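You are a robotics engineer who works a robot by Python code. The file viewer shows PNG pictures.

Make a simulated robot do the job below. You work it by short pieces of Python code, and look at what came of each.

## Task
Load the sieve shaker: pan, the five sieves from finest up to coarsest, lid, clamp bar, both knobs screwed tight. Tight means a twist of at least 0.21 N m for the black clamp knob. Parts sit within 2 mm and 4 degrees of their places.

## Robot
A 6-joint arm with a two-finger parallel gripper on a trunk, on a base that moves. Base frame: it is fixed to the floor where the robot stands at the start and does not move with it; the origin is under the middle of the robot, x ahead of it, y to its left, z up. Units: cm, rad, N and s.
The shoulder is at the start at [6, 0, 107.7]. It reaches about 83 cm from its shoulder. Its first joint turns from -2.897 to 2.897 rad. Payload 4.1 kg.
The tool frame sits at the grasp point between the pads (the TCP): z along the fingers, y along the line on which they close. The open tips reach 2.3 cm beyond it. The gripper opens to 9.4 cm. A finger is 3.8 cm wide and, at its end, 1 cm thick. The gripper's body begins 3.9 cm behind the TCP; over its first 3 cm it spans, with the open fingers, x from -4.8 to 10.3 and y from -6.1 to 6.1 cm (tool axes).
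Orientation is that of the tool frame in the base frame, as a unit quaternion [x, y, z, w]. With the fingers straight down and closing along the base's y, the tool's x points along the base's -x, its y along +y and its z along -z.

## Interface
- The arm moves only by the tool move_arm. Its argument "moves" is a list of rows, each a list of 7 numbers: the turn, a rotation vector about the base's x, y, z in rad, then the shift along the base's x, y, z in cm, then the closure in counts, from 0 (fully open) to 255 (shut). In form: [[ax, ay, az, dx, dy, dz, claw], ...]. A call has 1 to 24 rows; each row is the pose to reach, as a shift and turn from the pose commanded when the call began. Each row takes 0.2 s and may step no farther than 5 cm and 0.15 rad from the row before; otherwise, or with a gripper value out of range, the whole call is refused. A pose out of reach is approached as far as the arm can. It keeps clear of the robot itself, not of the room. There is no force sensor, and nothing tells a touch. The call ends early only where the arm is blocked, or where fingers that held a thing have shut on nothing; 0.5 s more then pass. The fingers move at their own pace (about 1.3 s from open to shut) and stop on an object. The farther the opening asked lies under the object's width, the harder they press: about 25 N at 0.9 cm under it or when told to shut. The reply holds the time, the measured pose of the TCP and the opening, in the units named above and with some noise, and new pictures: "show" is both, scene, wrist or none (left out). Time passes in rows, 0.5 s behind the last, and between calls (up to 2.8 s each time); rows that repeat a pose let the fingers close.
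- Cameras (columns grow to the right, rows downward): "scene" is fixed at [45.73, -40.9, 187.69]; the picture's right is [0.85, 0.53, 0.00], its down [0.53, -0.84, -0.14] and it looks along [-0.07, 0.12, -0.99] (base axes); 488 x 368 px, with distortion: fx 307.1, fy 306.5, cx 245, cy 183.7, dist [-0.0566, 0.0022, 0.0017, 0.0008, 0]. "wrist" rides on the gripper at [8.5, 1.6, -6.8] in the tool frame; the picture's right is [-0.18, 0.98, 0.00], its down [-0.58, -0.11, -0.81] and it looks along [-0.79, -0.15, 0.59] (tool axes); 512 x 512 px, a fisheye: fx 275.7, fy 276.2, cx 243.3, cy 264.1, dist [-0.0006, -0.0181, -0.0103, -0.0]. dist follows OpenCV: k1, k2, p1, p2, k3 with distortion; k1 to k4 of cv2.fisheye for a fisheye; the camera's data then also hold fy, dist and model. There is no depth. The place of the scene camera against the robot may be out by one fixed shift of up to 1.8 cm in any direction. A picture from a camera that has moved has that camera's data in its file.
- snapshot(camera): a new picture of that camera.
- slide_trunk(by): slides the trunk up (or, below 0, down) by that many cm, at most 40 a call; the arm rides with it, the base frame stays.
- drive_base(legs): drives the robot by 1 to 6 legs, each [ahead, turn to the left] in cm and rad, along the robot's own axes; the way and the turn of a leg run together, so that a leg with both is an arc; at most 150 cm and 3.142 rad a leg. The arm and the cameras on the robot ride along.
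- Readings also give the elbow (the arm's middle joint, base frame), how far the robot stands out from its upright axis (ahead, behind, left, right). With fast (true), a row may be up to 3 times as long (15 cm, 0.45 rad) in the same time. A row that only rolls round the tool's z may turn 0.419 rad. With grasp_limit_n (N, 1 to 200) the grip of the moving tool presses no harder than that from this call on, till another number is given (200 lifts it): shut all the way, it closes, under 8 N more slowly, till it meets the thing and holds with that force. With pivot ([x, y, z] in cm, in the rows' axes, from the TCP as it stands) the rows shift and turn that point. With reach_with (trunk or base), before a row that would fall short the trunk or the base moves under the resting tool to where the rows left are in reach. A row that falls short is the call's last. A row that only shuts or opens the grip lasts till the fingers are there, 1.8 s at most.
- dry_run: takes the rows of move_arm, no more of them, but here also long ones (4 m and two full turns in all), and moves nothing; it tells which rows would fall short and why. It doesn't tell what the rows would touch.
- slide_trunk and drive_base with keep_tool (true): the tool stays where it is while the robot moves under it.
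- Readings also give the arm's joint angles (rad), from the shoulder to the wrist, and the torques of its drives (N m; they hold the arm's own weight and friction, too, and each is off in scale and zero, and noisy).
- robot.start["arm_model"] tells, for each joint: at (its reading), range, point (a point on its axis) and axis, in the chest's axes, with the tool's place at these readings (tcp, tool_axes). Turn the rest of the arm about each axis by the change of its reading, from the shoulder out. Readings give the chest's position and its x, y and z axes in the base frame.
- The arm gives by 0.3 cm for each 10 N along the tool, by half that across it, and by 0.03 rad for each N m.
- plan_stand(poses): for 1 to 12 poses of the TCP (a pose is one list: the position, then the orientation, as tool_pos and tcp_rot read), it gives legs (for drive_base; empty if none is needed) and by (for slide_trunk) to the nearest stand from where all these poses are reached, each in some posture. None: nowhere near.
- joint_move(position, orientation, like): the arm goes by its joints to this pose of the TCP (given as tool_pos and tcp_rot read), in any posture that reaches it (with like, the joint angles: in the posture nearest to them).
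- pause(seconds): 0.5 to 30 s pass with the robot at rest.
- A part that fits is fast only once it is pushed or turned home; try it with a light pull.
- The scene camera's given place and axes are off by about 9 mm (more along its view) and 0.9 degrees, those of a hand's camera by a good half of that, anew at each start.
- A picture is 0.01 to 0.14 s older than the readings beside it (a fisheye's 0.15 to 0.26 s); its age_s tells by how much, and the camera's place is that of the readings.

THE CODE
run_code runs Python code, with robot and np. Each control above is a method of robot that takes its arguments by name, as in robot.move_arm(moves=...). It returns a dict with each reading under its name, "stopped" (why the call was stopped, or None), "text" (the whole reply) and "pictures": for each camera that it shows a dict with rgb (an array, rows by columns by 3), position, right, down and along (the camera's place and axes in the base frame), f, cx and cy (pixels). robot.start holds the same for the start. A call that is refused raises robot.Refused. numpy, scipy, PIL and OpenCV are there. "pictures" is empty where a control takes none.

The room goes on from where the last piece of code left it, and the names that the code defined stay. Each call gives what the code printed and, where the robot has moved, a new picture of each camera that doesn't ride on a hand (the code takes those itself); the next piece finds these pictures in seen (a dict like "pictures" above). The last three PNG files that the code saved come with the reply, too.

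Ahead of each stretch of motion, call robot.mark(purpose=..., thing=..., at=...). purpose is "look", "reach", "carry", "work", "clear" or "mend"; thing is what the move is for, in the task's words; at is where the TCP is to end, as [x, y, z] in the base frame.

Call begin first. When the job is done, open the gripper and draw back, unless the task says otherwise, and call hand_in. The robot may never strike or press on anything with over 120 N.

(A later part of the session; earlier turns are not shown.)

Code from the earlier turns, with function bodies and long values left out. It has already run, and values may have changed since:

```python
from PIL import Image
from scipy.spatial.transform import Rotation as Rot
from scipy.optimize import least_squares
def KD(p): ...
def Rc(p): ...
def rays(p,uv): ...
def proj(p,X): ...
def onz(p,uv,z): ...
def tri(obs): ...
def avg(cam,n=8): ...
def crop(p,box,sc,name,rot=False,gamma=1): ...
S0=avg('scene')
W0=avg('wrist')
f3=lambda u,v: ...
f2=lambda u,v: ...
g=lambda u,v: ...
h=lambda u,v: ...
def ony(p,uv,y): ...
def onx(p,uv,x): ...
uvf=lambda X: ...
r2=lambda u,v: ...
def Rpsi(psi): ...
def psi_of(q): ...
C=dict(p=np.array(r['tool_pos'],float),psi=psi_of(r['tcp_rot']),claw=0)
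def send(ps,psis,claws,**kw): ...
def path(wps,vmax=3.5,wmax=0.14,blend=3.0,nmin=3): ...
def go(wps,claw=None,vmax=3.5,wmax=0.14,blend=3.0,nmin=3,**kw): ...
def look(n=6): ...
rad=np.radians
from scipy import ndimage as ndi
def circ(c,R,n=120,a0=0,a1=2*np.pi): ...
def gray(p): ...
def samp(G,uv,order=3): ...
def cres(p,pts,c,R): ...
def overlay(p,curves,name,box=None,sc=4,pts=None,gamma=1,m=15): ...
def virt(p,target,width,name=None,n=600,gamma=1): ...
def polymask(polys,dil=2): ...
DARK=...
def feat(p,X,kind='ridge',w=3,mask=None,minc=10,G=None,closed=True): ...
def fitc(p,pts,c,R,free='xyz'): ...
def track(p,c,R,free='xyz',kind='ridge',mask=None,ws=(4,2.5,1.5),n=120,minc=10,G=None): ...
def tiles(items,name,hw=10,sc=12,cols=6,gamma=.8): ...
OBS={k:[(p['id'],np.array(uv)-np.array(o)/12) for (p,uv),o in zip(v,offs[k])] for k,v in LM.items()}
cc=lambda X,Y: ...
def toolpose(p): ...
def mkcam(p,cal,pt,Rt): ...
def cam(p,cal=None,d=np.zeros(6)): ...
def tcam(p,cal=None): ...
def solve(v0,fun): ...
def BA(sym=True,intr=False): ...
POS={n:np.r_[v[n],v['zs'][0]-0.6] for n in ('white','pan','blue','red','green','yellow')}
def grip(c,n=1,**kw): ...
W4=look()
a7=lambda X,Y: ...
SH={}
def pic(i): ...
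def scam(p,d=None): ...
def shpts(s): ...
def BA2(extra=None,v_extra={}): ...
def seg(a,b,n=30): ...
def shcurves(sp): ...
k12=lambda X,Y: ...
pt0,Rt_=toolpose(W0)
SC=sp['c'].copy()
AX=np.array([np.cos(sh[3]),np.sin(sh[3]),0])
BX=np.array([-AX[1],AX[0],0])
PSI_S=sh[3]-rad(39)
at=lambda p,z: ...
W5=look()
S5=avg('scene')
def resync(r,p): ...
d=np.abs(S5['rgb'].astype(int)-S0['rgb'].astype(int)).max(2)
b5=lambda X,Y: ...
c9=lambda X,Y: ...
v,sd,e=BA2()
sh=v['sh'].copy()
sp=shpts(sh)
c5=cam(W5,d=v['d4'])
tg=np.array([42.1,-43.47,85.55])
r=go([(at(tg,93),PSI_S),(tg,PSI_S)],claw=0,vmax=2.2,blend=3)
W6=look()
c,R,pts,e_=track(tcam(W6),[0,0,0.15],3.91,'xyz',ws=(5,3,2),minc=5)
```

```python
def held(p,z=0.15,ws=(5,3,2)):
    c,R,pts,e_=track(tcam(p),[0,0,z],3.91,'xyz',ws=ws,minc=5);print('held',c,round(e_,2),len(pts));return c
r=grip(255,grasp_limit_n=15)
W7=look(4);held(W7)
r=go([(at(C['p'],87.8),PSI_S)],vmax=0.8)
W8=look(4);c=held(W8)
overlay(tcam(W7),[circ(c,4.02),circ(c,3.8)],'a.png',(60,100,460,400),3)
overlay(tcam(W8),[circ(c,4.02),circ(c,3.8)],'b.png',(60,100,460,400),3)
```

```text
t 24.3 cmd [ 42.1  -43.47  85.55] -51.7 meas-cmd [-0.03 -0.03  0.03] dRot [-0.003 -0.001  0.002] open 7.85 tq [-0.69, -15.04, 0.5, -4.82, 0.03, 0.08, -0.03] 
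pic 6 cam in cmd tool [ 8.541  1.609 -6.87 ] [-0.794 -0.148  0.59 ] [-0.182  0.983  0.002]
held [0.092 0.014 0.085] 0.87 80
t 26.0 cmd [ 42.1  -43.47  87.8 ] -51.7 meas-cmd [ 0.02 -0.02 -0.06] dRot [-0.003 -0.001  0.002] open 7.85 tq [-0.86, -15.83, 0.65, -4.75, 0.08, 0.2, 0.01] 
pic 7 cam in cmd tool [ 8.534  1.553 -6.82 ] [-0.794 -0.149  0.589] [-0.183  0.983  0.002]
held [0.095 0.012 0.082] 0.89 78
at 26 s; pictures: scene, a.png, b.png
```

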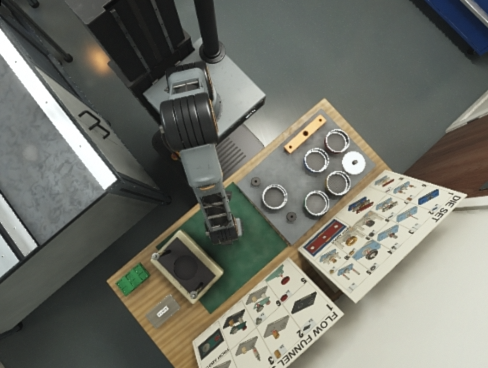

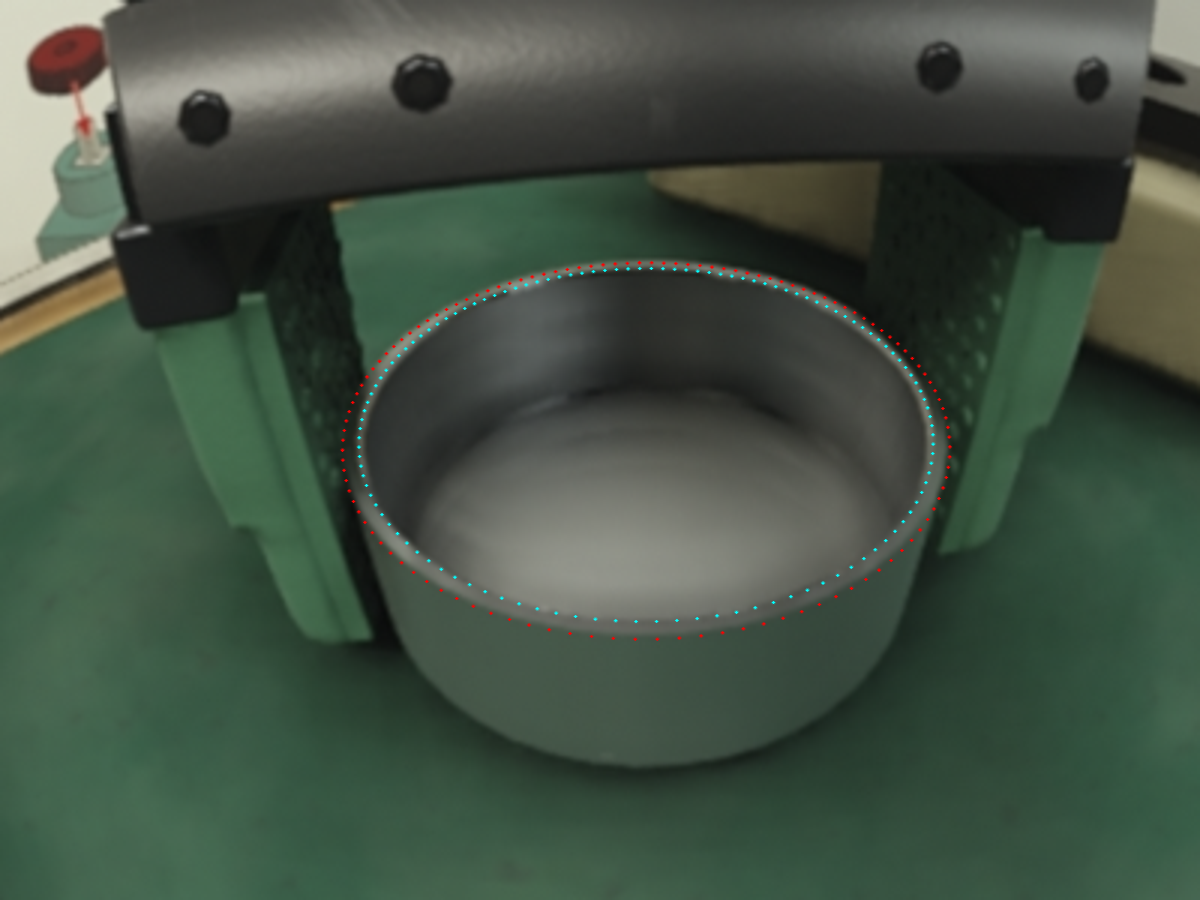

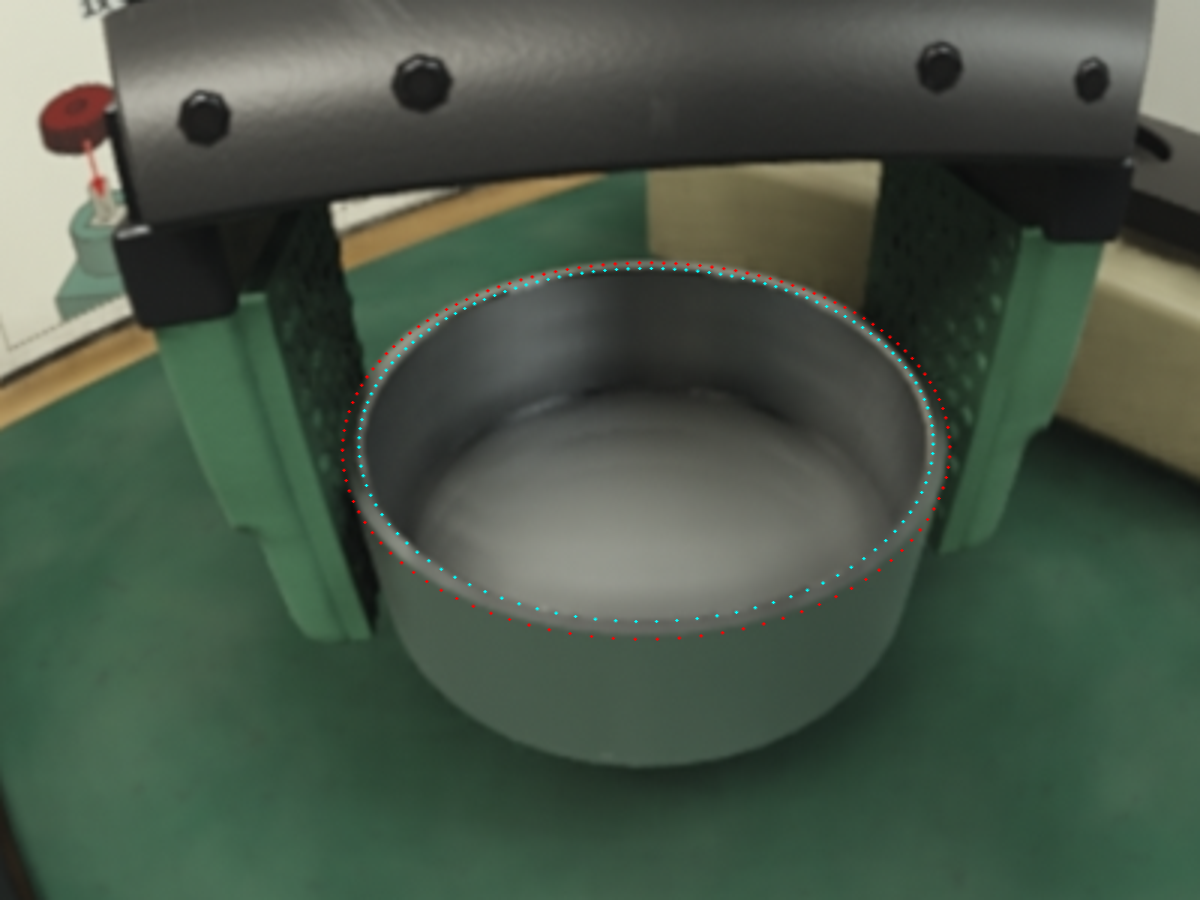

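```python
SC=np.array([37.54,-60.69,88.46]);AX=np.array([np.cos(sh[3]),np.sin(sh[3]),0]);BX=np.array([-AX[1],AX[0],0]);PSI_S=rad(-53)
def tcp_for(center,hp,psi): return np.array(center)-Rpsi(psi).apply(hp)
robot.mark(purpose='carry',thing='pan',at=[37.6,-60.75,91.1])
t_=tcp_for(SC,c,PSI_S)
r=go([(at(C['p'],94.5),C['psi']),(at(t_+8*BX,94.5),PSI_S),(at(t_,93.6),PSI_S)],vmax=2.4,blend=3)
W9=look();HP=held(W9);S9=avg('scene')
overlay(cam(W9),shcurves(sp),'a.png',(0,0,512,512),2,gamma=.7)
crop(S9,(120,200,250,330),7,'b.png',gamma=.7)
overlay(cam(W9),[circ(SC,3.8)],'c.png',sc=5,gamma=.5,m=30)
```

```text
t 28.9 cmd [ 37.587 -60.773  93.6  ] -53.0 meas-cmd [-0.097 -0.117 -0.03 ] dRot [0.003 0.001 0.002] open 7.85 tq [-0.54, -19.47, 0.54, -6.6, 0.01, 0.05, -0.05] 
pic 8 cam in cmd tool [ 8.446  1.359 -6.87 ] [-0.792 -0.146  0.592] [-0.182  0.983 -0.001]
held [-0.126  0.08   0.113] 0.88 73
at 29 s; pictures: scene, a.png, b.png, c.png
```

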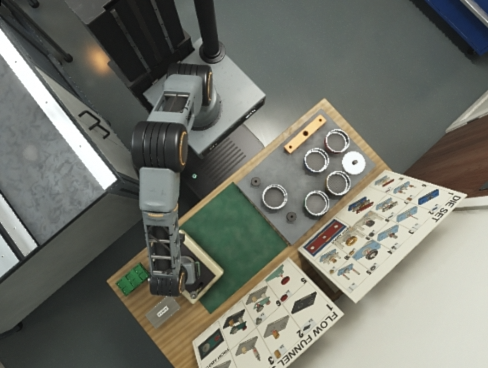

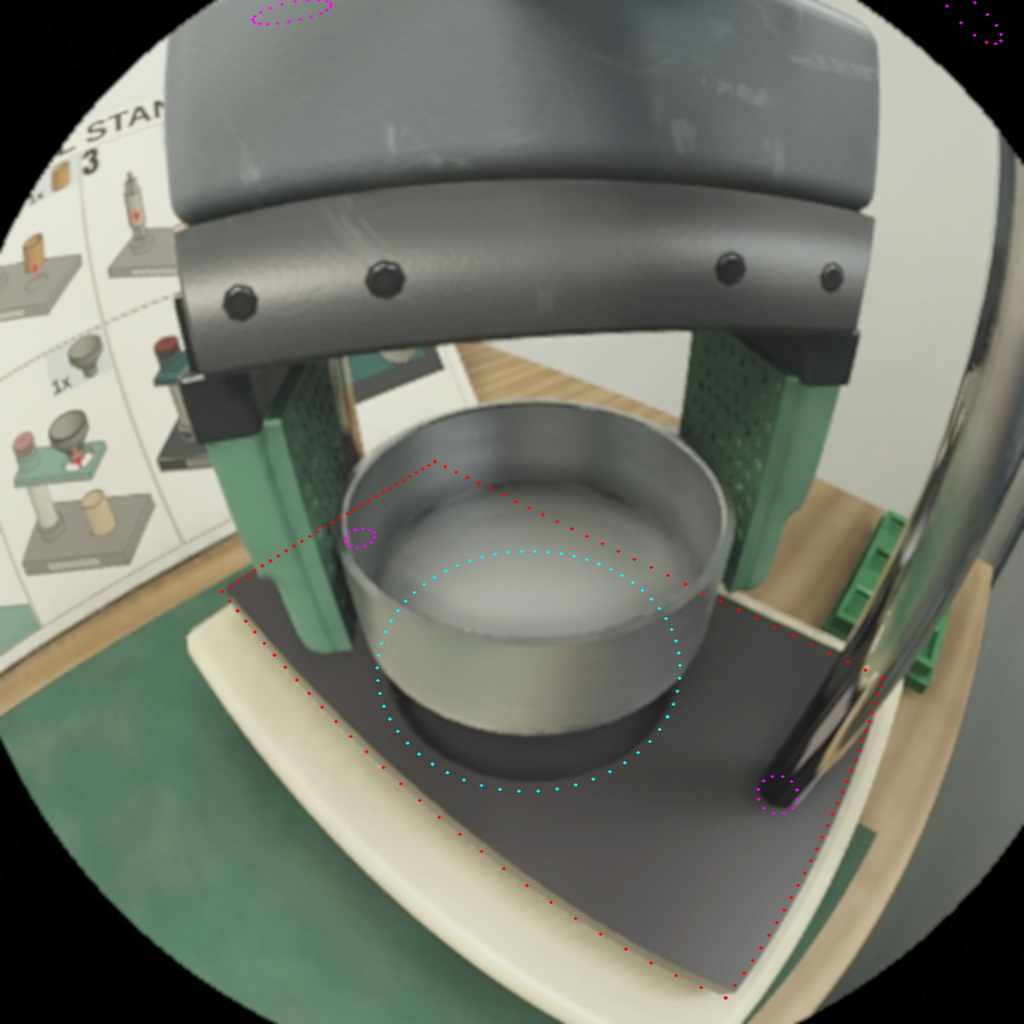

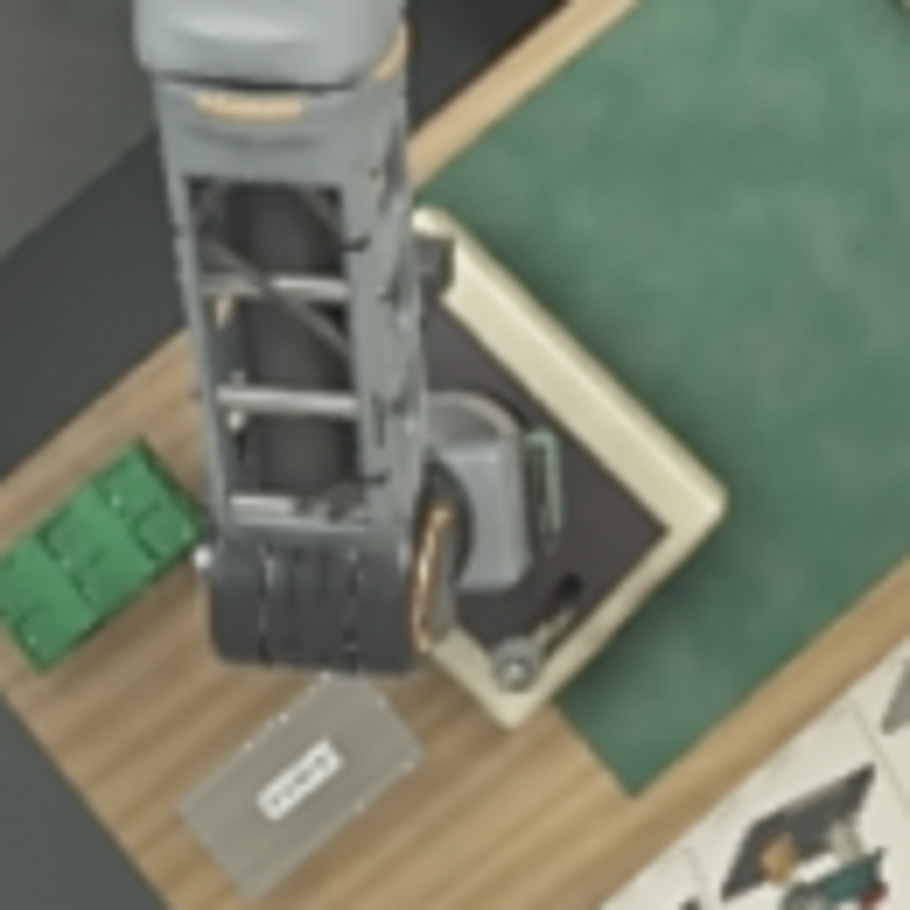

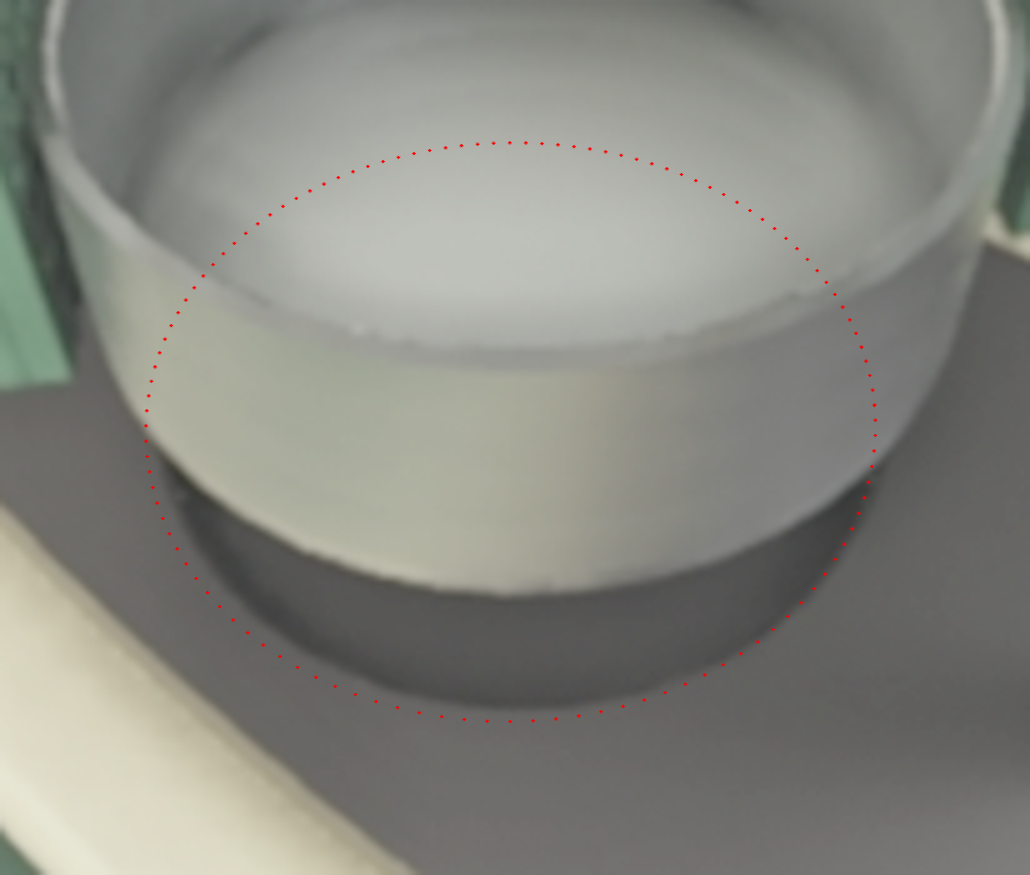

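```python
def edgepts(p,X,w,minc=6,mask=None,sign=0):
    uv=proj(p,X);t=np.gradient(uv,axis=0);t/=np.linalg.norm(t,axis=1)[:,None];nrm=np.c_[t[:,1],-t[:,0]]
    s=np.arange(-w-2,w+2.01,0.1);Q=uv[:,None]+s[None,:,None]*nrm[:,None]
    if 'spl' not in p: p['spl']=[ndi.spline_filter(p['rgb'][...,k].astype(float)) for k in range(3)]
    D=np.array([ndi.gaussian_filter1d(ndi.map_coordinates(G,[Q[...,1],Q[...,0]],order=3,mode='nearest',prefilter=False),5,axis=1,order=1,mode='nearest')*30 for G in p['spl']])
    F=np.sqrt((D**2).mean(0)) if sign==0 else sign*D.mean(0)
    F=F[:,20:-20];k=F.argmax(1);ok=(k>0)&(k<F.shape[1]-1)&(F.max(1)>minc);pts=Q[np.arange(len(uv)),k+20]
    ok&=(pts.min(1)>2)&(pts[:,0]<p['rgb'].shape[1]-3)&(pts[:,1]<p['rgb'].shape[0]-3)
    if mask is not None: ii=np.clip(pts.round().astype(int),0,511);ok&=~mask[ii[:,1],ii[:,0]]
    return pts,nrm,ok
def fitmodel(p,model,x0,sig,ws=(3,2,1.5,1.2),minc=6,mask=None,signs=None):
    x=np.array(x0,float);x0=x.copy();sig=np.array(sig,float)
    for w_ in ws:
        E=[edgepts(p,X,w_,minc,mask,0 if signs is None else signs[i]) for i,X in enumerate(model(x))]
        def res(x): return np.concatenate([((proj(p,X)-a)*n).sum(1)[ok]/0.4 for X,(a,n,ok) in zip(model(x),E)])
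        def rr(x):
            e=res(x);return np.r_[np.sign(e)*np.sqrt(np.log1p(e**2)),(x-x0)/sig]
        x=least_squares(rr,x,x_scale=sig).x
    e=res(x)*.4
    return x,np.vstack([a[ok] for a,n,ok in E]),round(float(np.median(np.abs(e))),2)
def arc(R,z,a0,a1,n=40): a=rad(np.linspace(a0,a1,n));return np.c_[R*np.cos(a),R*np.sin(a),z+0*a]
def m_held(x):
    Rm=Rot.from_rotvec([x[3],x[4],0]);f=lambda A:Rm.apply(A)+x[:3]
    return [f(arc(4.0,0,125,250)),f(arc(x[6],0,-50,70)),f(arc(4.0,x[5],-50,70)),f(arc(x[6],0,80,130,15)),f(arc(x[6],0,245,300,15))]
for p in (W4,W6,W7,W8,W9):
    c=held(p,0.69 if p is W4 else 0.15);x,pts,e_=fitmodel(tcam(p),m_held,[*c,0,0,2.5,3.78],[1,1,1,.05,.1,.3,.1],ws=(2.5,1.5,1.2));print(x,e_,len(pts))
overlay(tcam(W9),m_held(x),'a.png',sc=5,pts=pts)
m_rec=lambda x:[arc(x[3],0,-55,70,60)+x[:3]]
xr,pts,e_=fitmodel(tcam(W9),m_rec,[0,0,93.58-88.46,3.79],[1,1,.05,.02],minc=3);print('recess in tool',xr,e_)
overlay(tcam(W9),m_rec(xr),'b.png',sc=5,pts=pts,gamma=.5)
```

```text
held [0.069 0.058 0.709] 0.83 69
[ 0.096  0.013  0.617  0.006 -0.003  2.626  3.827] 0.16 133
held [0.097 0.078 0.172] 0.58 94
[ 0.14   0.086  0.164  0.001 -0.013  2.477  3.72 ] 0.19 143
held [0.092 0.014 0.085] 0.87 80
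[ 0.052  0.011  0.059  0.    -0.001  2.627  3.827] 0.11 137
held [0.095 0.012 0.082] 0.89 78
[ 0.051  0.008  0.062 -0.001 -0.001  2.628  3.827] 0.1 137
held [-0.126  0.08   0.113] 0.88 73
[-0.119  0.029  0.234 -0.008  0.006  2.742  3.86 ] 0.16 113
recess in tool [0.104 0.08  5.111 3.794] 0.1
at 29 s; pictures: a.png, b.png
```

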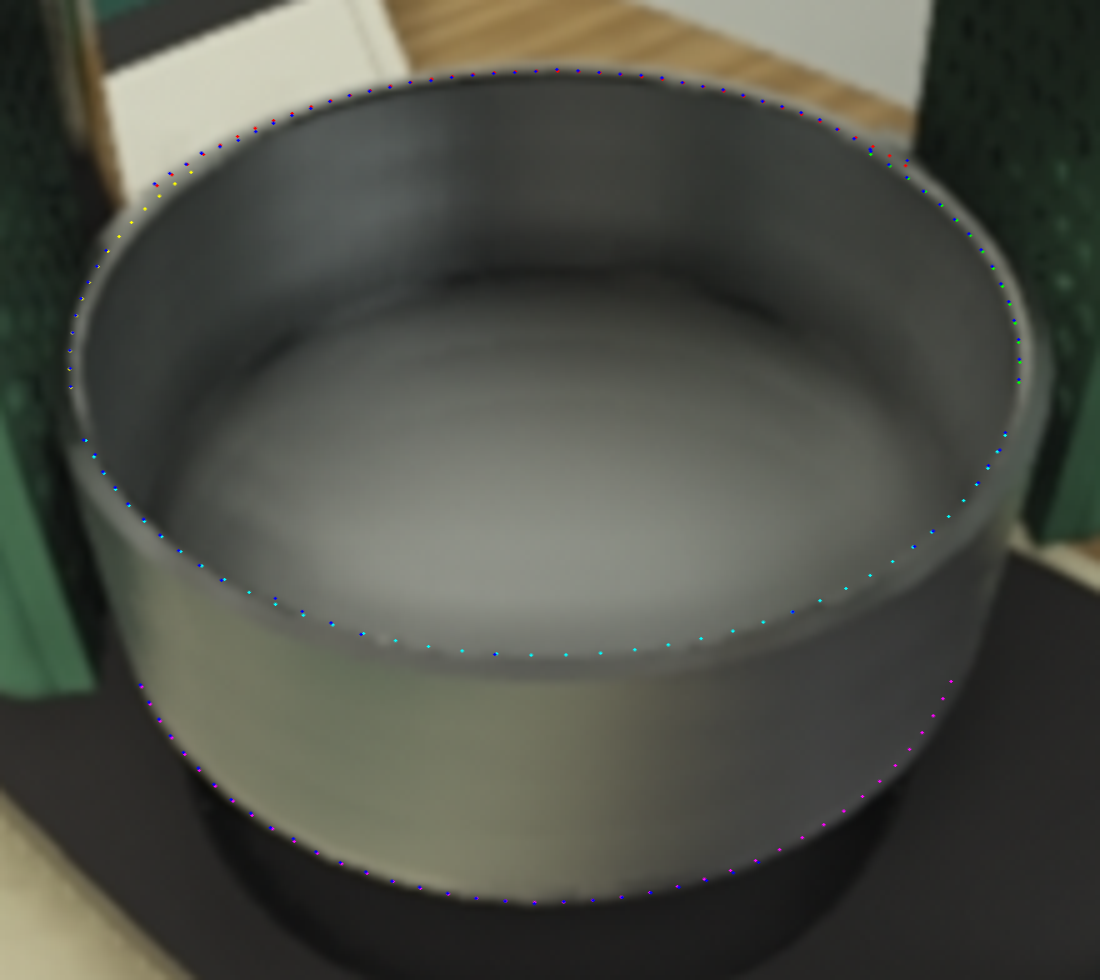

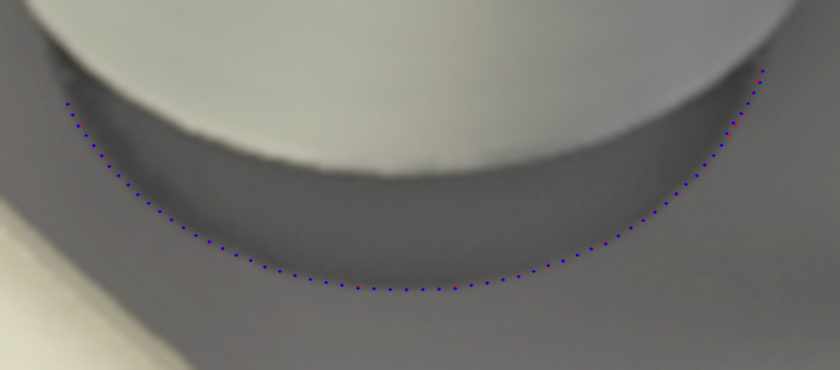

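```python
x8=np.array([0.051,0.008,0.062,0,0,2.628,3.827])
for i in (1,2):
    X=m_held(x8)[i];a,n,ok=edgepts(tcam(W8),X,3,3);b,n,ok2=edgepts(tcam(W9),X,3,3);print(i,((b-a)*n).sum(1)[ok&ok2].round(1))
A=W8['rgb'].copy();B=W9['rgb']
for k in range(0,512,24): A[:,k:k+12]=B[:,k:k+12]
crop(A,(135,130,355,325),5,'a.png',True)
```

```text
1 [-0.3 -0.5 -0.8 -1.2 -0.5 -0.3 -0.8  0.6 -1.  -0.3 -0.2  0.1  0.1  0.1  0.1 -0.2  0.1  0.1  0.   0.  -0.2  0.  -0.1 -0.1 -0.2 -0.2 -0.4 -0.2 -0.1 -0.1  0.2
  0.2  0.1  0.2  0.1  0.4  0.2  0.5 -0.5]
2 [ 0.  -0.2 -0.4 -0.4  0.   0.   0.3  0.2  0.2  0.1  0.1 -0.1  0.  -0.2  0.   0.   0.   0.   0.   0.   0.   0.2  0.2  0.1  0.1  0.2  0.2  0.2  0.3  0.1  0.3
  0.3  0.3  0.3  0.3  0.1  0.1  0.1  0.1  0.1]
at 29 s; pictures: a.png
```

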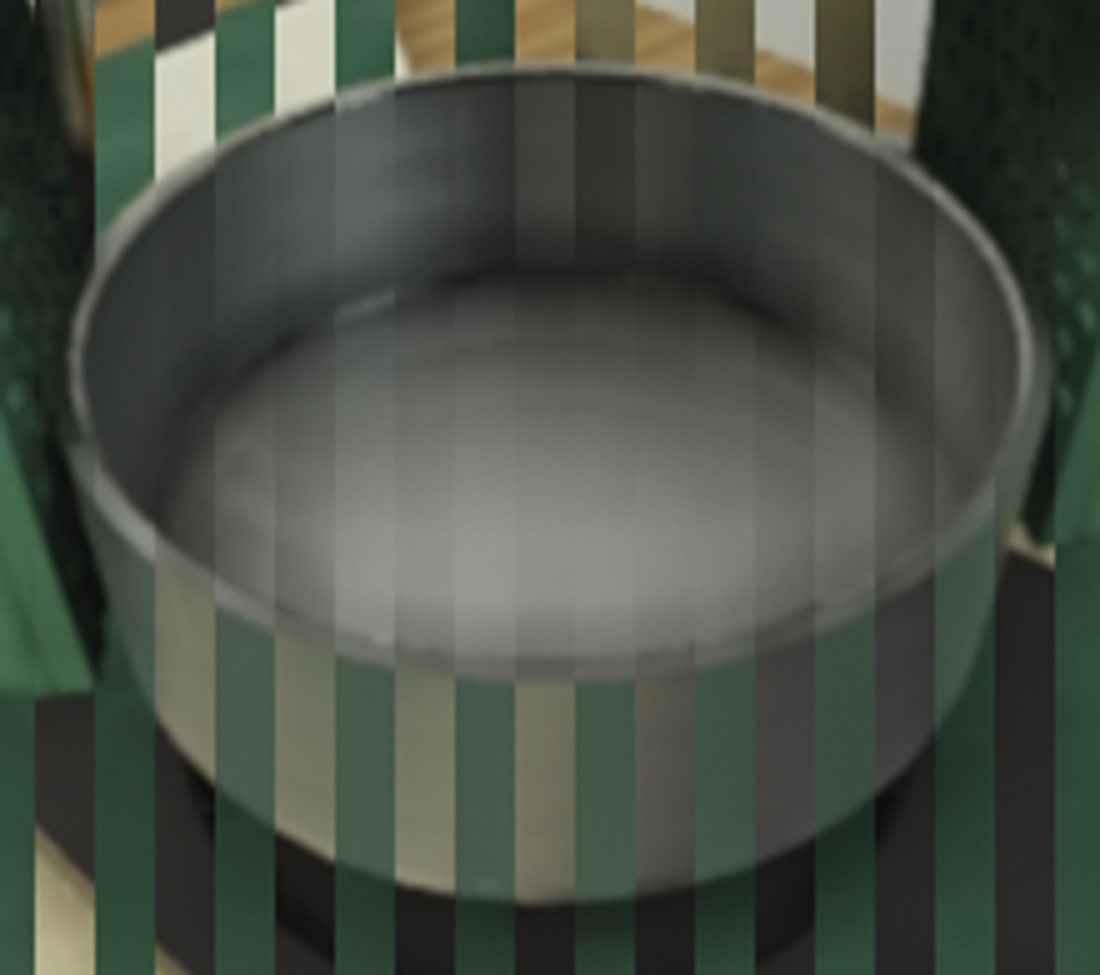

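```python
def shift_tool(dx,dy): return C['p']+Rpsi(C['psi']).apply([dx,dy,0])
t_=shift_tool(0.05,0.07)
r=go([(at(t_,92.4),PSI_S),(at(t_,91.0),PSI_S)],vmax=0.5,blend=.5)
W10=look();
x,pts,e_=fitmodel(tcam(W10),lambda x:m_held(x)[1:],x8,[1,1,1,.05,.1,.01,.01],ws=(2,1.5,1.2),minc=3);print(x,e_)
overlay(cam(W10),shcurves(sp),'a.png',(0,0,512,512),2,gamma=.7)
```

```text
t 30.6 cmd [ 37.613 -60.691  91.   ] -53.0 meas-cmd [0.027 0.041 0.19 ] dRot [-0.003 -0.001  0.   ] open 7.86 tq [-1.16, -14.77, 0.42, -6.2, 0.06, -0.58, -0.05] 
pic 9 cam in cmd tool [ 8.585  1.47  -7.14 ] [-0.793 -0.147  0.591] [-0.183  0.983 -0.001]
[ 0.07   0.002  0.059 -0.004 -0.027  2.625  3.834] 0.15
at 31 s; pictures: scene, a.png
```

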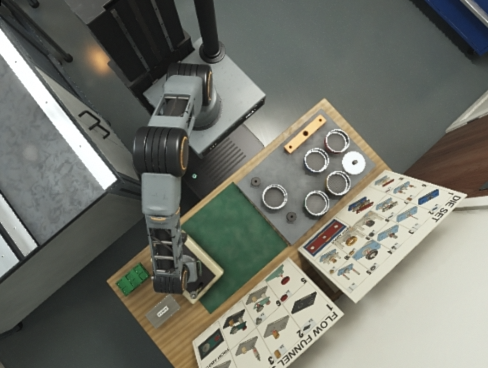

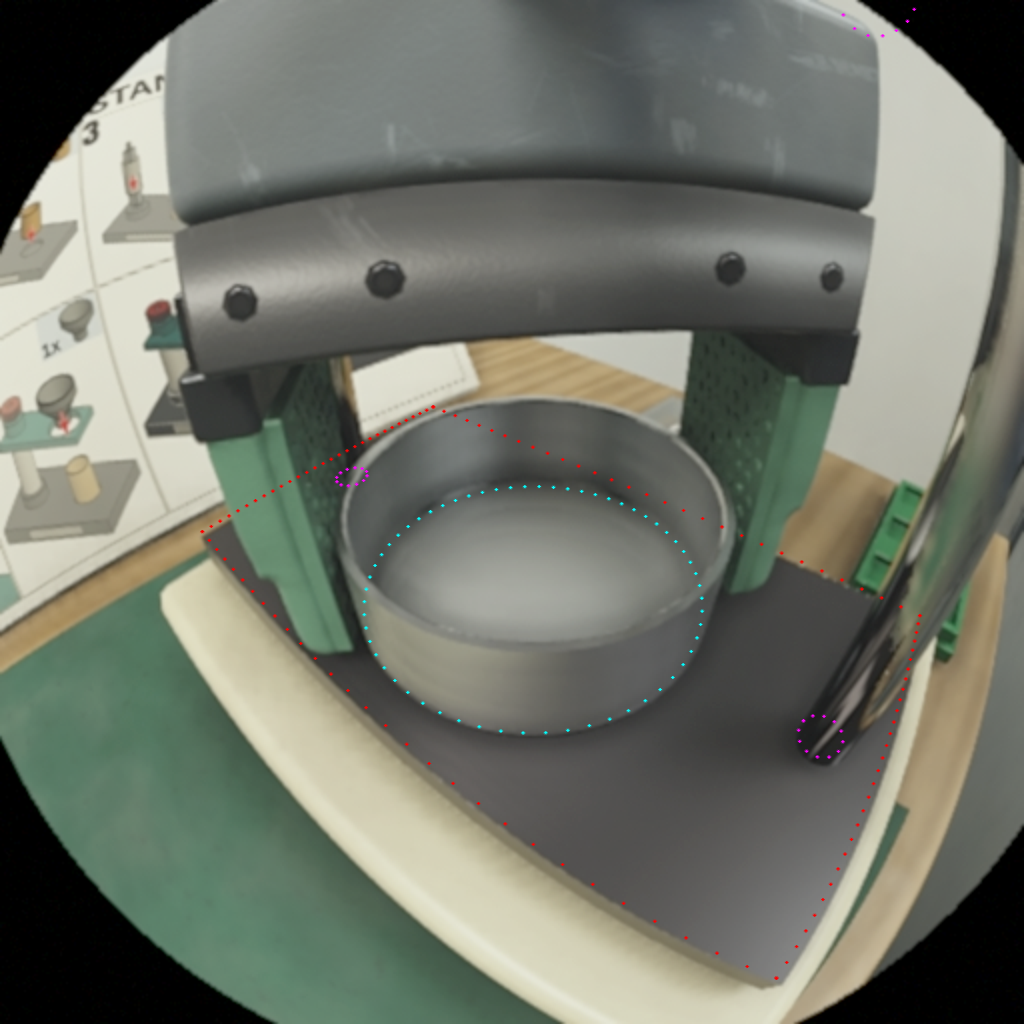

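```python
t_=shift_tool(0.10,0.0)
r=go([(at(t_,90.9),PSI_S)],vmax=0.5,nmin=2)
W11=look();
x,pts,e_=fitmodel(tcam(W11),lambda x:m_held(x)[1:],x8,[1,1,1,.05,.1,.01,.01],ws=(2,1.5,1.2),minc=3);print(x,e_)
overlay(tcam(W11),m_held(x),'a.png',sc=5,gamma=.6,m=25)
```

```text
t 31.2 cmd [ 37.553 -60.611  90.9  ] -53.0 meas-cmd [ 0.237 -0.059  0.01 ] dRot [0.003 0.001 0.002] open 7.86 tq [-0.84, -16.4, 0.55, -4.92, 0.07, -0.07, -0.07] 
pic 10 cam in cmd tool [ 8.379  1.377 -7.09 ] [-0.792 -0.146  0.593] [-0.182  0.983 -0.001]
[ 0.075  0.009  0.021  0.003 -0.028  2.626  3.832] 0.19
at 31 s; pictures: scene, a.png
```

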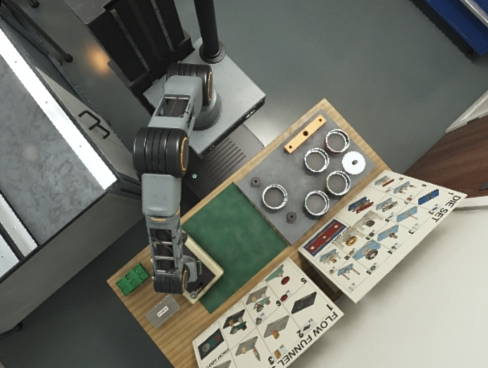

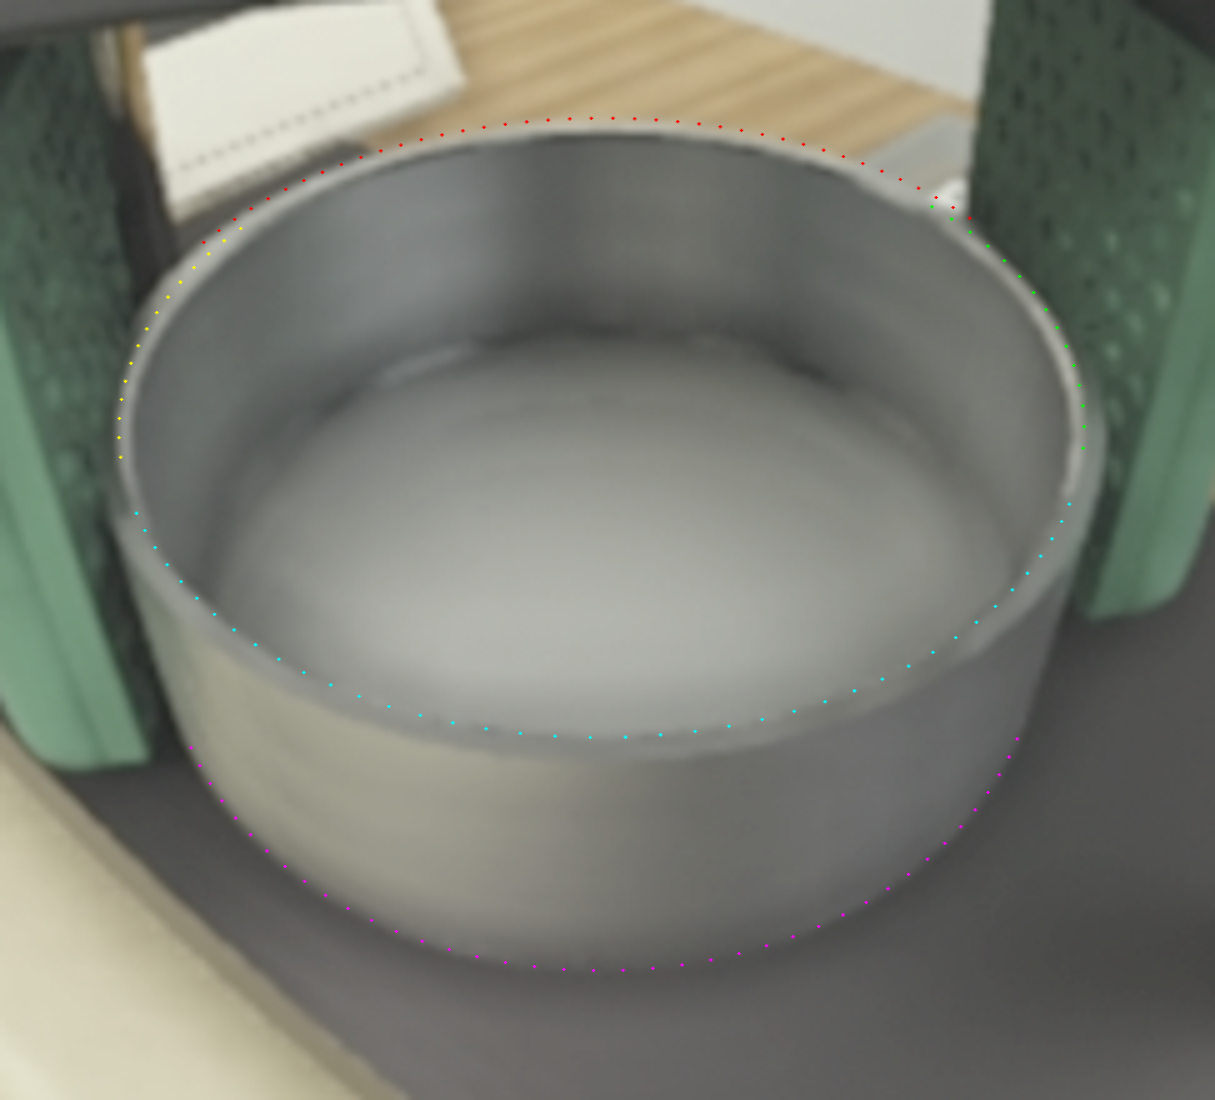

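```python
r=go([(at(C['p'],90.6),PSI_S)],vmax=0.5,nmin=2)
W12=look();
def m_h2(x):
    Rm=Rot.from_rotvec([x[3],x[4],0]);f=lambda A:Rm.apply(A)+x[:3]
    return [f(arc(x[7],x[8],85,290,60)),f(arc(x[6],0,-50,70)),f(arc(4.0,x[5],-50,70))]
x,pts,e_=fitmodel(tcam(W8),m_h2,[*x8,3.75,0.07],[.001]*7+[.1,.1],ws=(1.5,1.2),minc=3);print(x,e_);xh=x.copy()
for p in (W4,W6,W8,W9,W10,W11,W12):
    x0=xh.copy();x0[2]={3:.62,5:.16}.get(p['id'],0.05)
    x,pts,e_=fitmodel(tcam(p),m_h2,x0,[1,1,1,.05,.1]+[.001]*4,ws=(2.5,1.5,1.2),minc=3);print(p['id'],x[:5],e_)
overlay(tcam(W12),m_h2(x),'a.png',sc=5,gamma=.6,m=25,pts=pts)
```

```text
t 31.8 cmd [ 37.553 -60.611  90.6  ] -53.0 meas-cmd [ 0.237 -0.059  0.31 ] dRot [-0.001 -0.002  0.   ] open 7.85 tq [-0.38, -11.9, 0.2, -3.33, 0.06, 0.18, -0.06] 
pic 11 cam in cmd tool [ 8.417  1.544 -7.3  ] [-0.793 -0.147  0.591] [-0.183  0.983 -0.001]
[ 0.051  0.008  0.062 -0.    -0.001  2.628  3.827  3.685 -0.013] 0.17
3 [ 0.084  0.011  0.64   0.003 -0.002] 0.23
5 [ 0.066  0.061  0.149 -0.008  0.   ] 0.19
7 [ 0.049  0.007  0.067 -0.003 -0.002] 0.19
8 [ 0.064  0.016  0.042 -0.002 -0.003] 0.2
9 [ 0.075 -0.002  0.054 -0.005 -0.031] 0.22
10 [ 0.072  0.008  0.027  0.005 -0.03 ] 0.21
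11 [ 0.049  0.009 -0.008  0.004 -0.007] 0.22
at 32 s; pictures: scene, a.png
```

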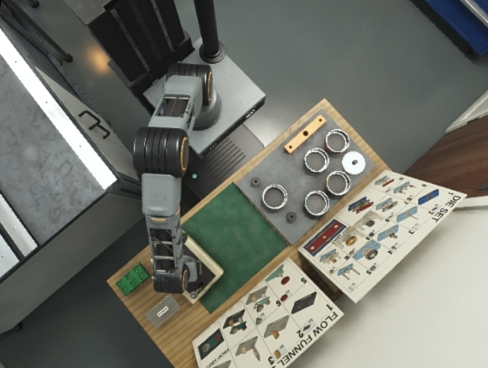

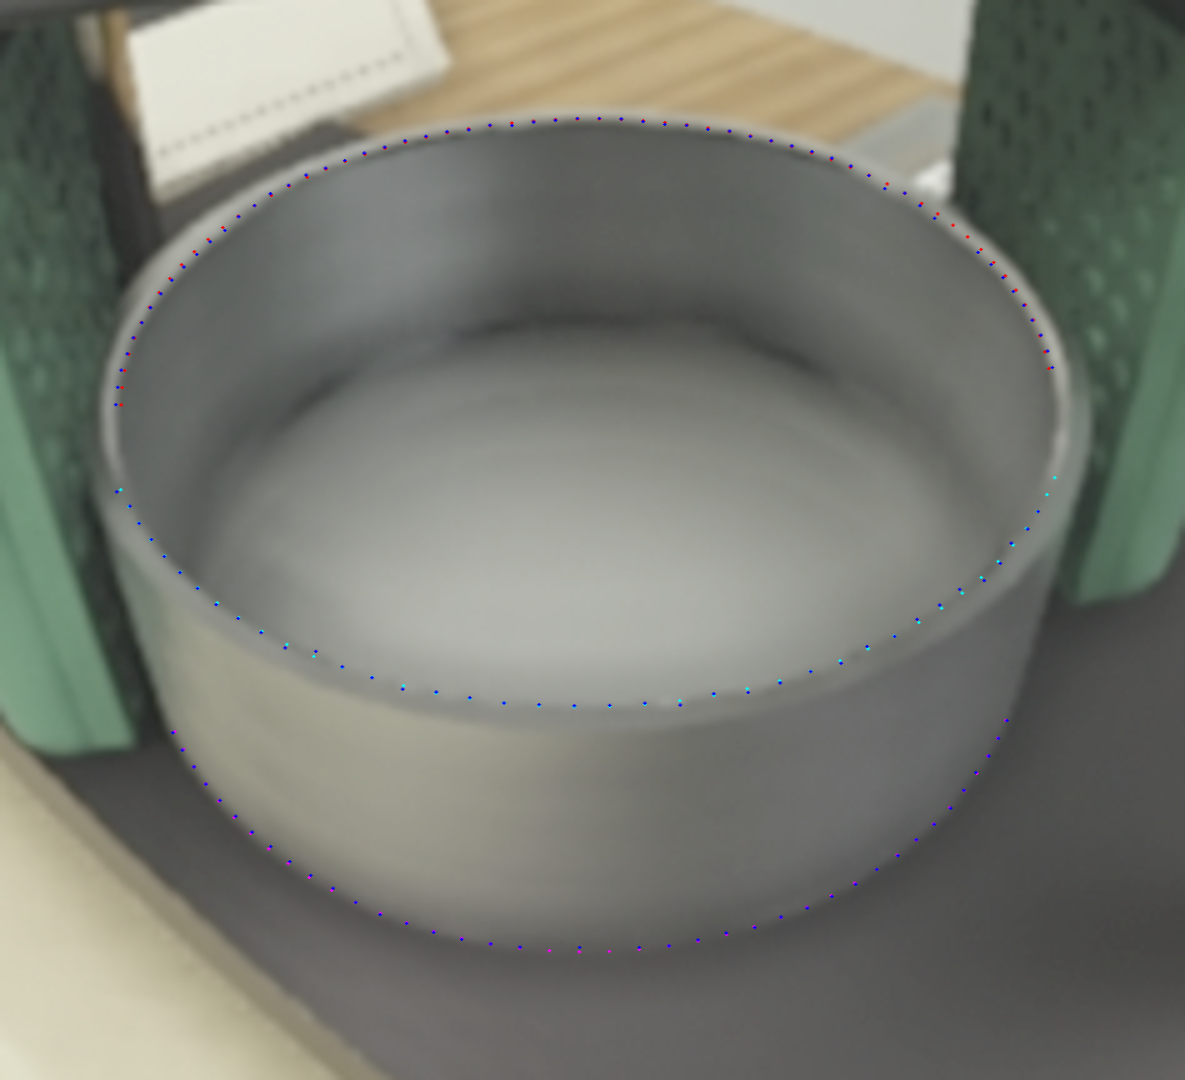

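```python
SEAT=[C['p']+Rpsi(C['psi']).apply([0.05,0.01,0])]
def go2(wps,claws,vmax=3.5,wmax=0.14,blend=3.0,pre=[],**kw):
    q=path(wps,vmax,wmax,blend)
    rows=list(pre)+[(x[:3],x[3],claws(x[:3]) if callable(claws) else claws) for x in q]
    assert len(rows)<=24,len(rows)
    return send([a for a,_,_ in rows],[b for _,b,_ in rows],[c for _,_,c in rows],**kw)
def vpath(start,wps,vs,blend=2.5,acc=1.0,wmax=0.14):
    # waypoints with a speed (cm per row) for each leg; rounded corners, gentle ramps
    pts=[np.array(start,float)]+[np.r_[np.array(p,float),a] for p,a in wps]
    ln=lambda d:np.linalg.norm(d[:3])+1e-9
    D=[];Vm=[];cur=pts[0]
    for i in range(1,len(pts)):
        b=pts[i]
        if i<len(pts)-1:
            bl=blend[i-1] if np.ndim(blend) else blend
            a,c=pts[i-1],pts[i+1];p0=b+(a-b)*min(bl/ln(b-a),0.48);p2=b+(c-b)*min(bl/ln(c-b),0.48)
        else: p0=b
        S=np.linspace(cur,p0,150,endpoint=i==len(pts)-1);D+=list(S);Vm+=[vs[i-1]]*150
        if i<len(pts)-1:
            D+=[(1-t)**2*p0+2*t*(1-t)*b+t*t*p2 for t in np.linspace(0,1,40,endpoint=False)];Vm+=[min(vs[i-1],vs[i])]*40;cur=p2
    D=np.array(D);Vm=np.array(Vm,float);ds=np.array([ln(d) for d in np.diff(D,axis=0)])
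    Vm[:-1]=np.minimum(Vm[:-1],wmax*ds/(np.abs(np.diff(D[:,3]))+1e-12));Vm[0]=min(Vm[0],acc*.3);Vm[-1]=0.02
    for i in range(1,len(Vm)): Vm[i]=min(Vm[i],np.sqrt(Vm[i-1]**2+2*acc*ds[i-1]))
    for i in range(len(Vm)-2,-1,-1): Vm[i]=min(Vm[i],np.sqrt(Vm[i+1]**2+2*acc*ds[i]))
    t=np.r_[0,np.cumsum(2*ds/(Vm[1:]+Vm[:-1]))];n=int(np.ceil(t[-1]));tt=np.arange(1,n+1)/n*t[-1]
    return np.stack([np.interp(tt,t,D[:,j]) for j in range(4)],1)
def fly(wps,vs,claw=None,blend=2.5,acc=1.0,pre=[],**kw):
    st=np.r_[pre[-1][0],pre[-1][1]] if pre else np.r_[C['p'],C['psi']]
    q=vpath(st,wps,vs,blend,acc);claw=C['claw'] if claw is None else claw
    rows=list(pre)+[(x[:3],x[3],claw(x[:3]) if callable(claw) else claw) for x in q]
    assert len(rows)<=24,len(rows)
    return send([a for a,_,_ in rows],[b for _,b,_ in rows],[c for _,_,c in rows],**kw)
def heldfit(p,z=0.18,show=None):
    c,R,pts,e_=track(tcam(p),[0,0,z],3.91,'xyz',ws=(6,3,2),minc=5)
    x0=xh.copy();x0[:3]=c
    x,pts,e_=fitmodel(tcam(p),lambda x:m_h2(x)[:2],x0,[1,1,1,.02,.02]+[.001]*4,ws=(2.5,1.5,1.2),minc=3);print('held',c,x[:5],e_)
    if show: overlay(tcam(p),m_h2(x),show,sc=4,m=45,pts=pts)
    return x
def leave_to(name,label,psi,zup):
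    p0=C['p'].copy();tg=at(POS[name]+[-0.05,0.04,0],87.05)
    robot.mark(purpose='clear',thing=CUR,at=[float(x) for x in p0])
    grip(14)
    robot.mark(purpose='reach',thing=label,at=[float(x) for x in tg])
    return fly([(at(p0,zup),PSI_S),(at(p0+11*BX,zup),PSI_S),(at(tg,94),psi),(tg,psi)],[2,3.2,4.8,2.2],claw=lambda p:14 if (p-p0)@BX<7 else 0,blend=[1.2,3,3.2])
CUR='pan'
r=leave_to('green','63 µm sieve',rad(-66),95.2)
W13=look();x=heldfit(W13,show='a.png')
```

```text
t 32.6 cmd [ 37.553 -60.611  90.6  ] -53.0 meas-cmd [-0.043  0.001  0.1  ] dRot [0. 0. 0.] open 8.81 tq [-1.18, -15.19, 0.68, -5.23, 0.05, 0.07, 0.04] 
t 37.1 cmd [ 63.346 -20.872  87.05 ] -66.0 meas-cmd [ 0.074  0.112 -0.16 ] dRot [-0.004  0.001  0.001] open 9.4 tq [-0.44, -19.41, 0.53, -5.73, 0.03, 0.03, -0.11] 
pic 12 cam in cmd tool [ 8.6    1.512 -6.44 ] [-0.795 -0.148  0.588] [-0.181  0.983  0.002]
held [ 0.035 -0.087  0.44 ] [ 0.057 -0.123  0.38   0.    -0.002] 0.33
at 37 s; pictures: scene, a.png
```

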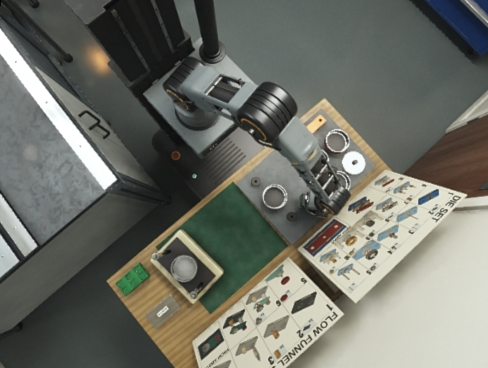

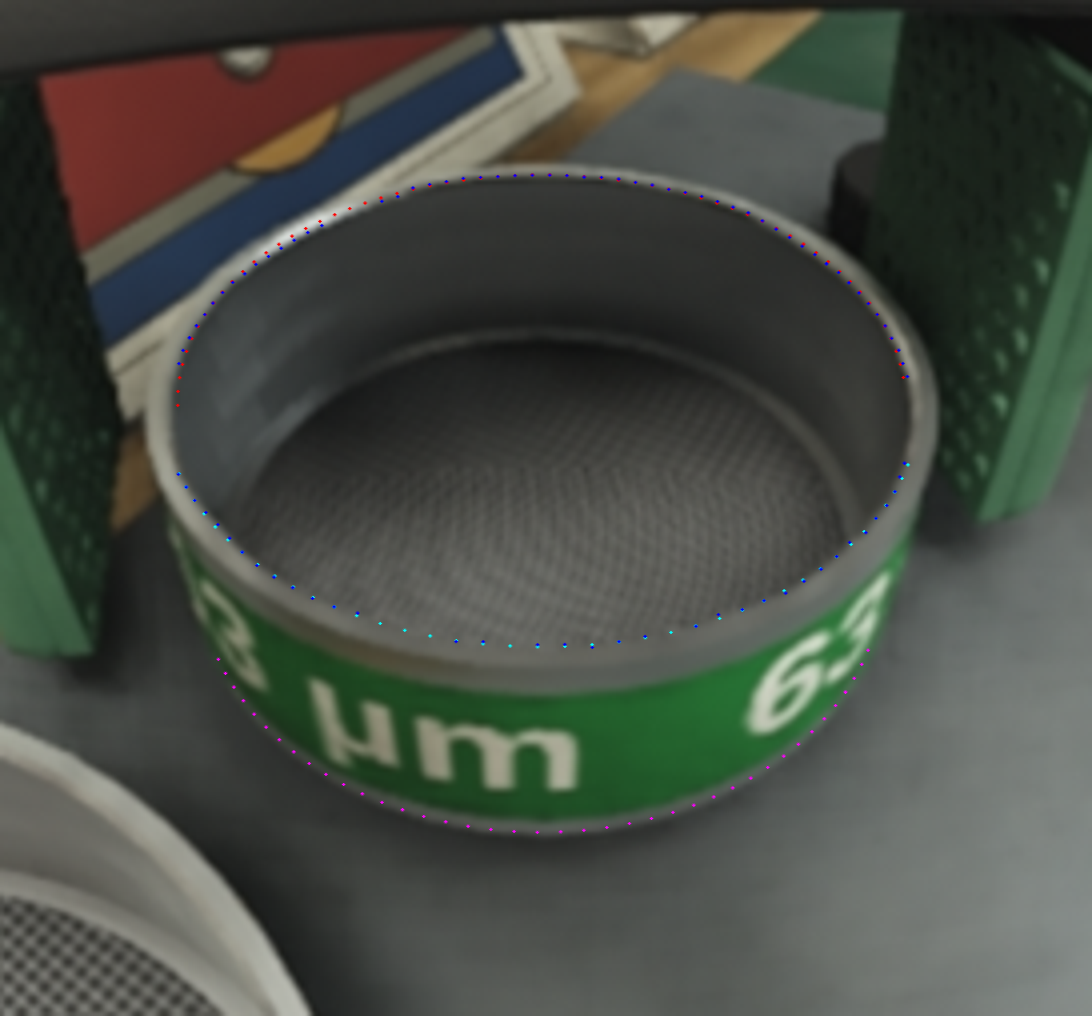

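```python
p=look(3);x=heldfit(p);print(p['age_s'])
r=grip(255)
W14=look();x=heldfit(W14,show='a.png')
```

```text
pic 13 cam in cmd tool [ 8.6    1.512 -6.44 ] [-0.795 -0.148  0.588] [-0.181  0.983  0.002]
held [ 0.034 -0.085  0.437] [ 0.059 -0.122  0.379 -0.    -0.002] 0.29
0.222
t 38.5 cmd [ 63.346 -20.872  87.05 ] -66.0 meas-cmd [ 0.064  0.102 -0.16 ] dRot [-0.004  0.001  0.001] open 7.96 tq [-0.87, -18.1, 0.58, -6.15, 0.06, 0.18, -0.01] 
pic 14 cam in cmd tool [ 8.595  1.499 -6.44 ] [-0.795 -0.148  0.588] [-0.181  0.983  0.001]
held [-0.107 -0.007  0.124] [-0.033 -0.01   0.01   0.001 -0.007] 0.32
at 39 s; pictures: scene, a.png
```

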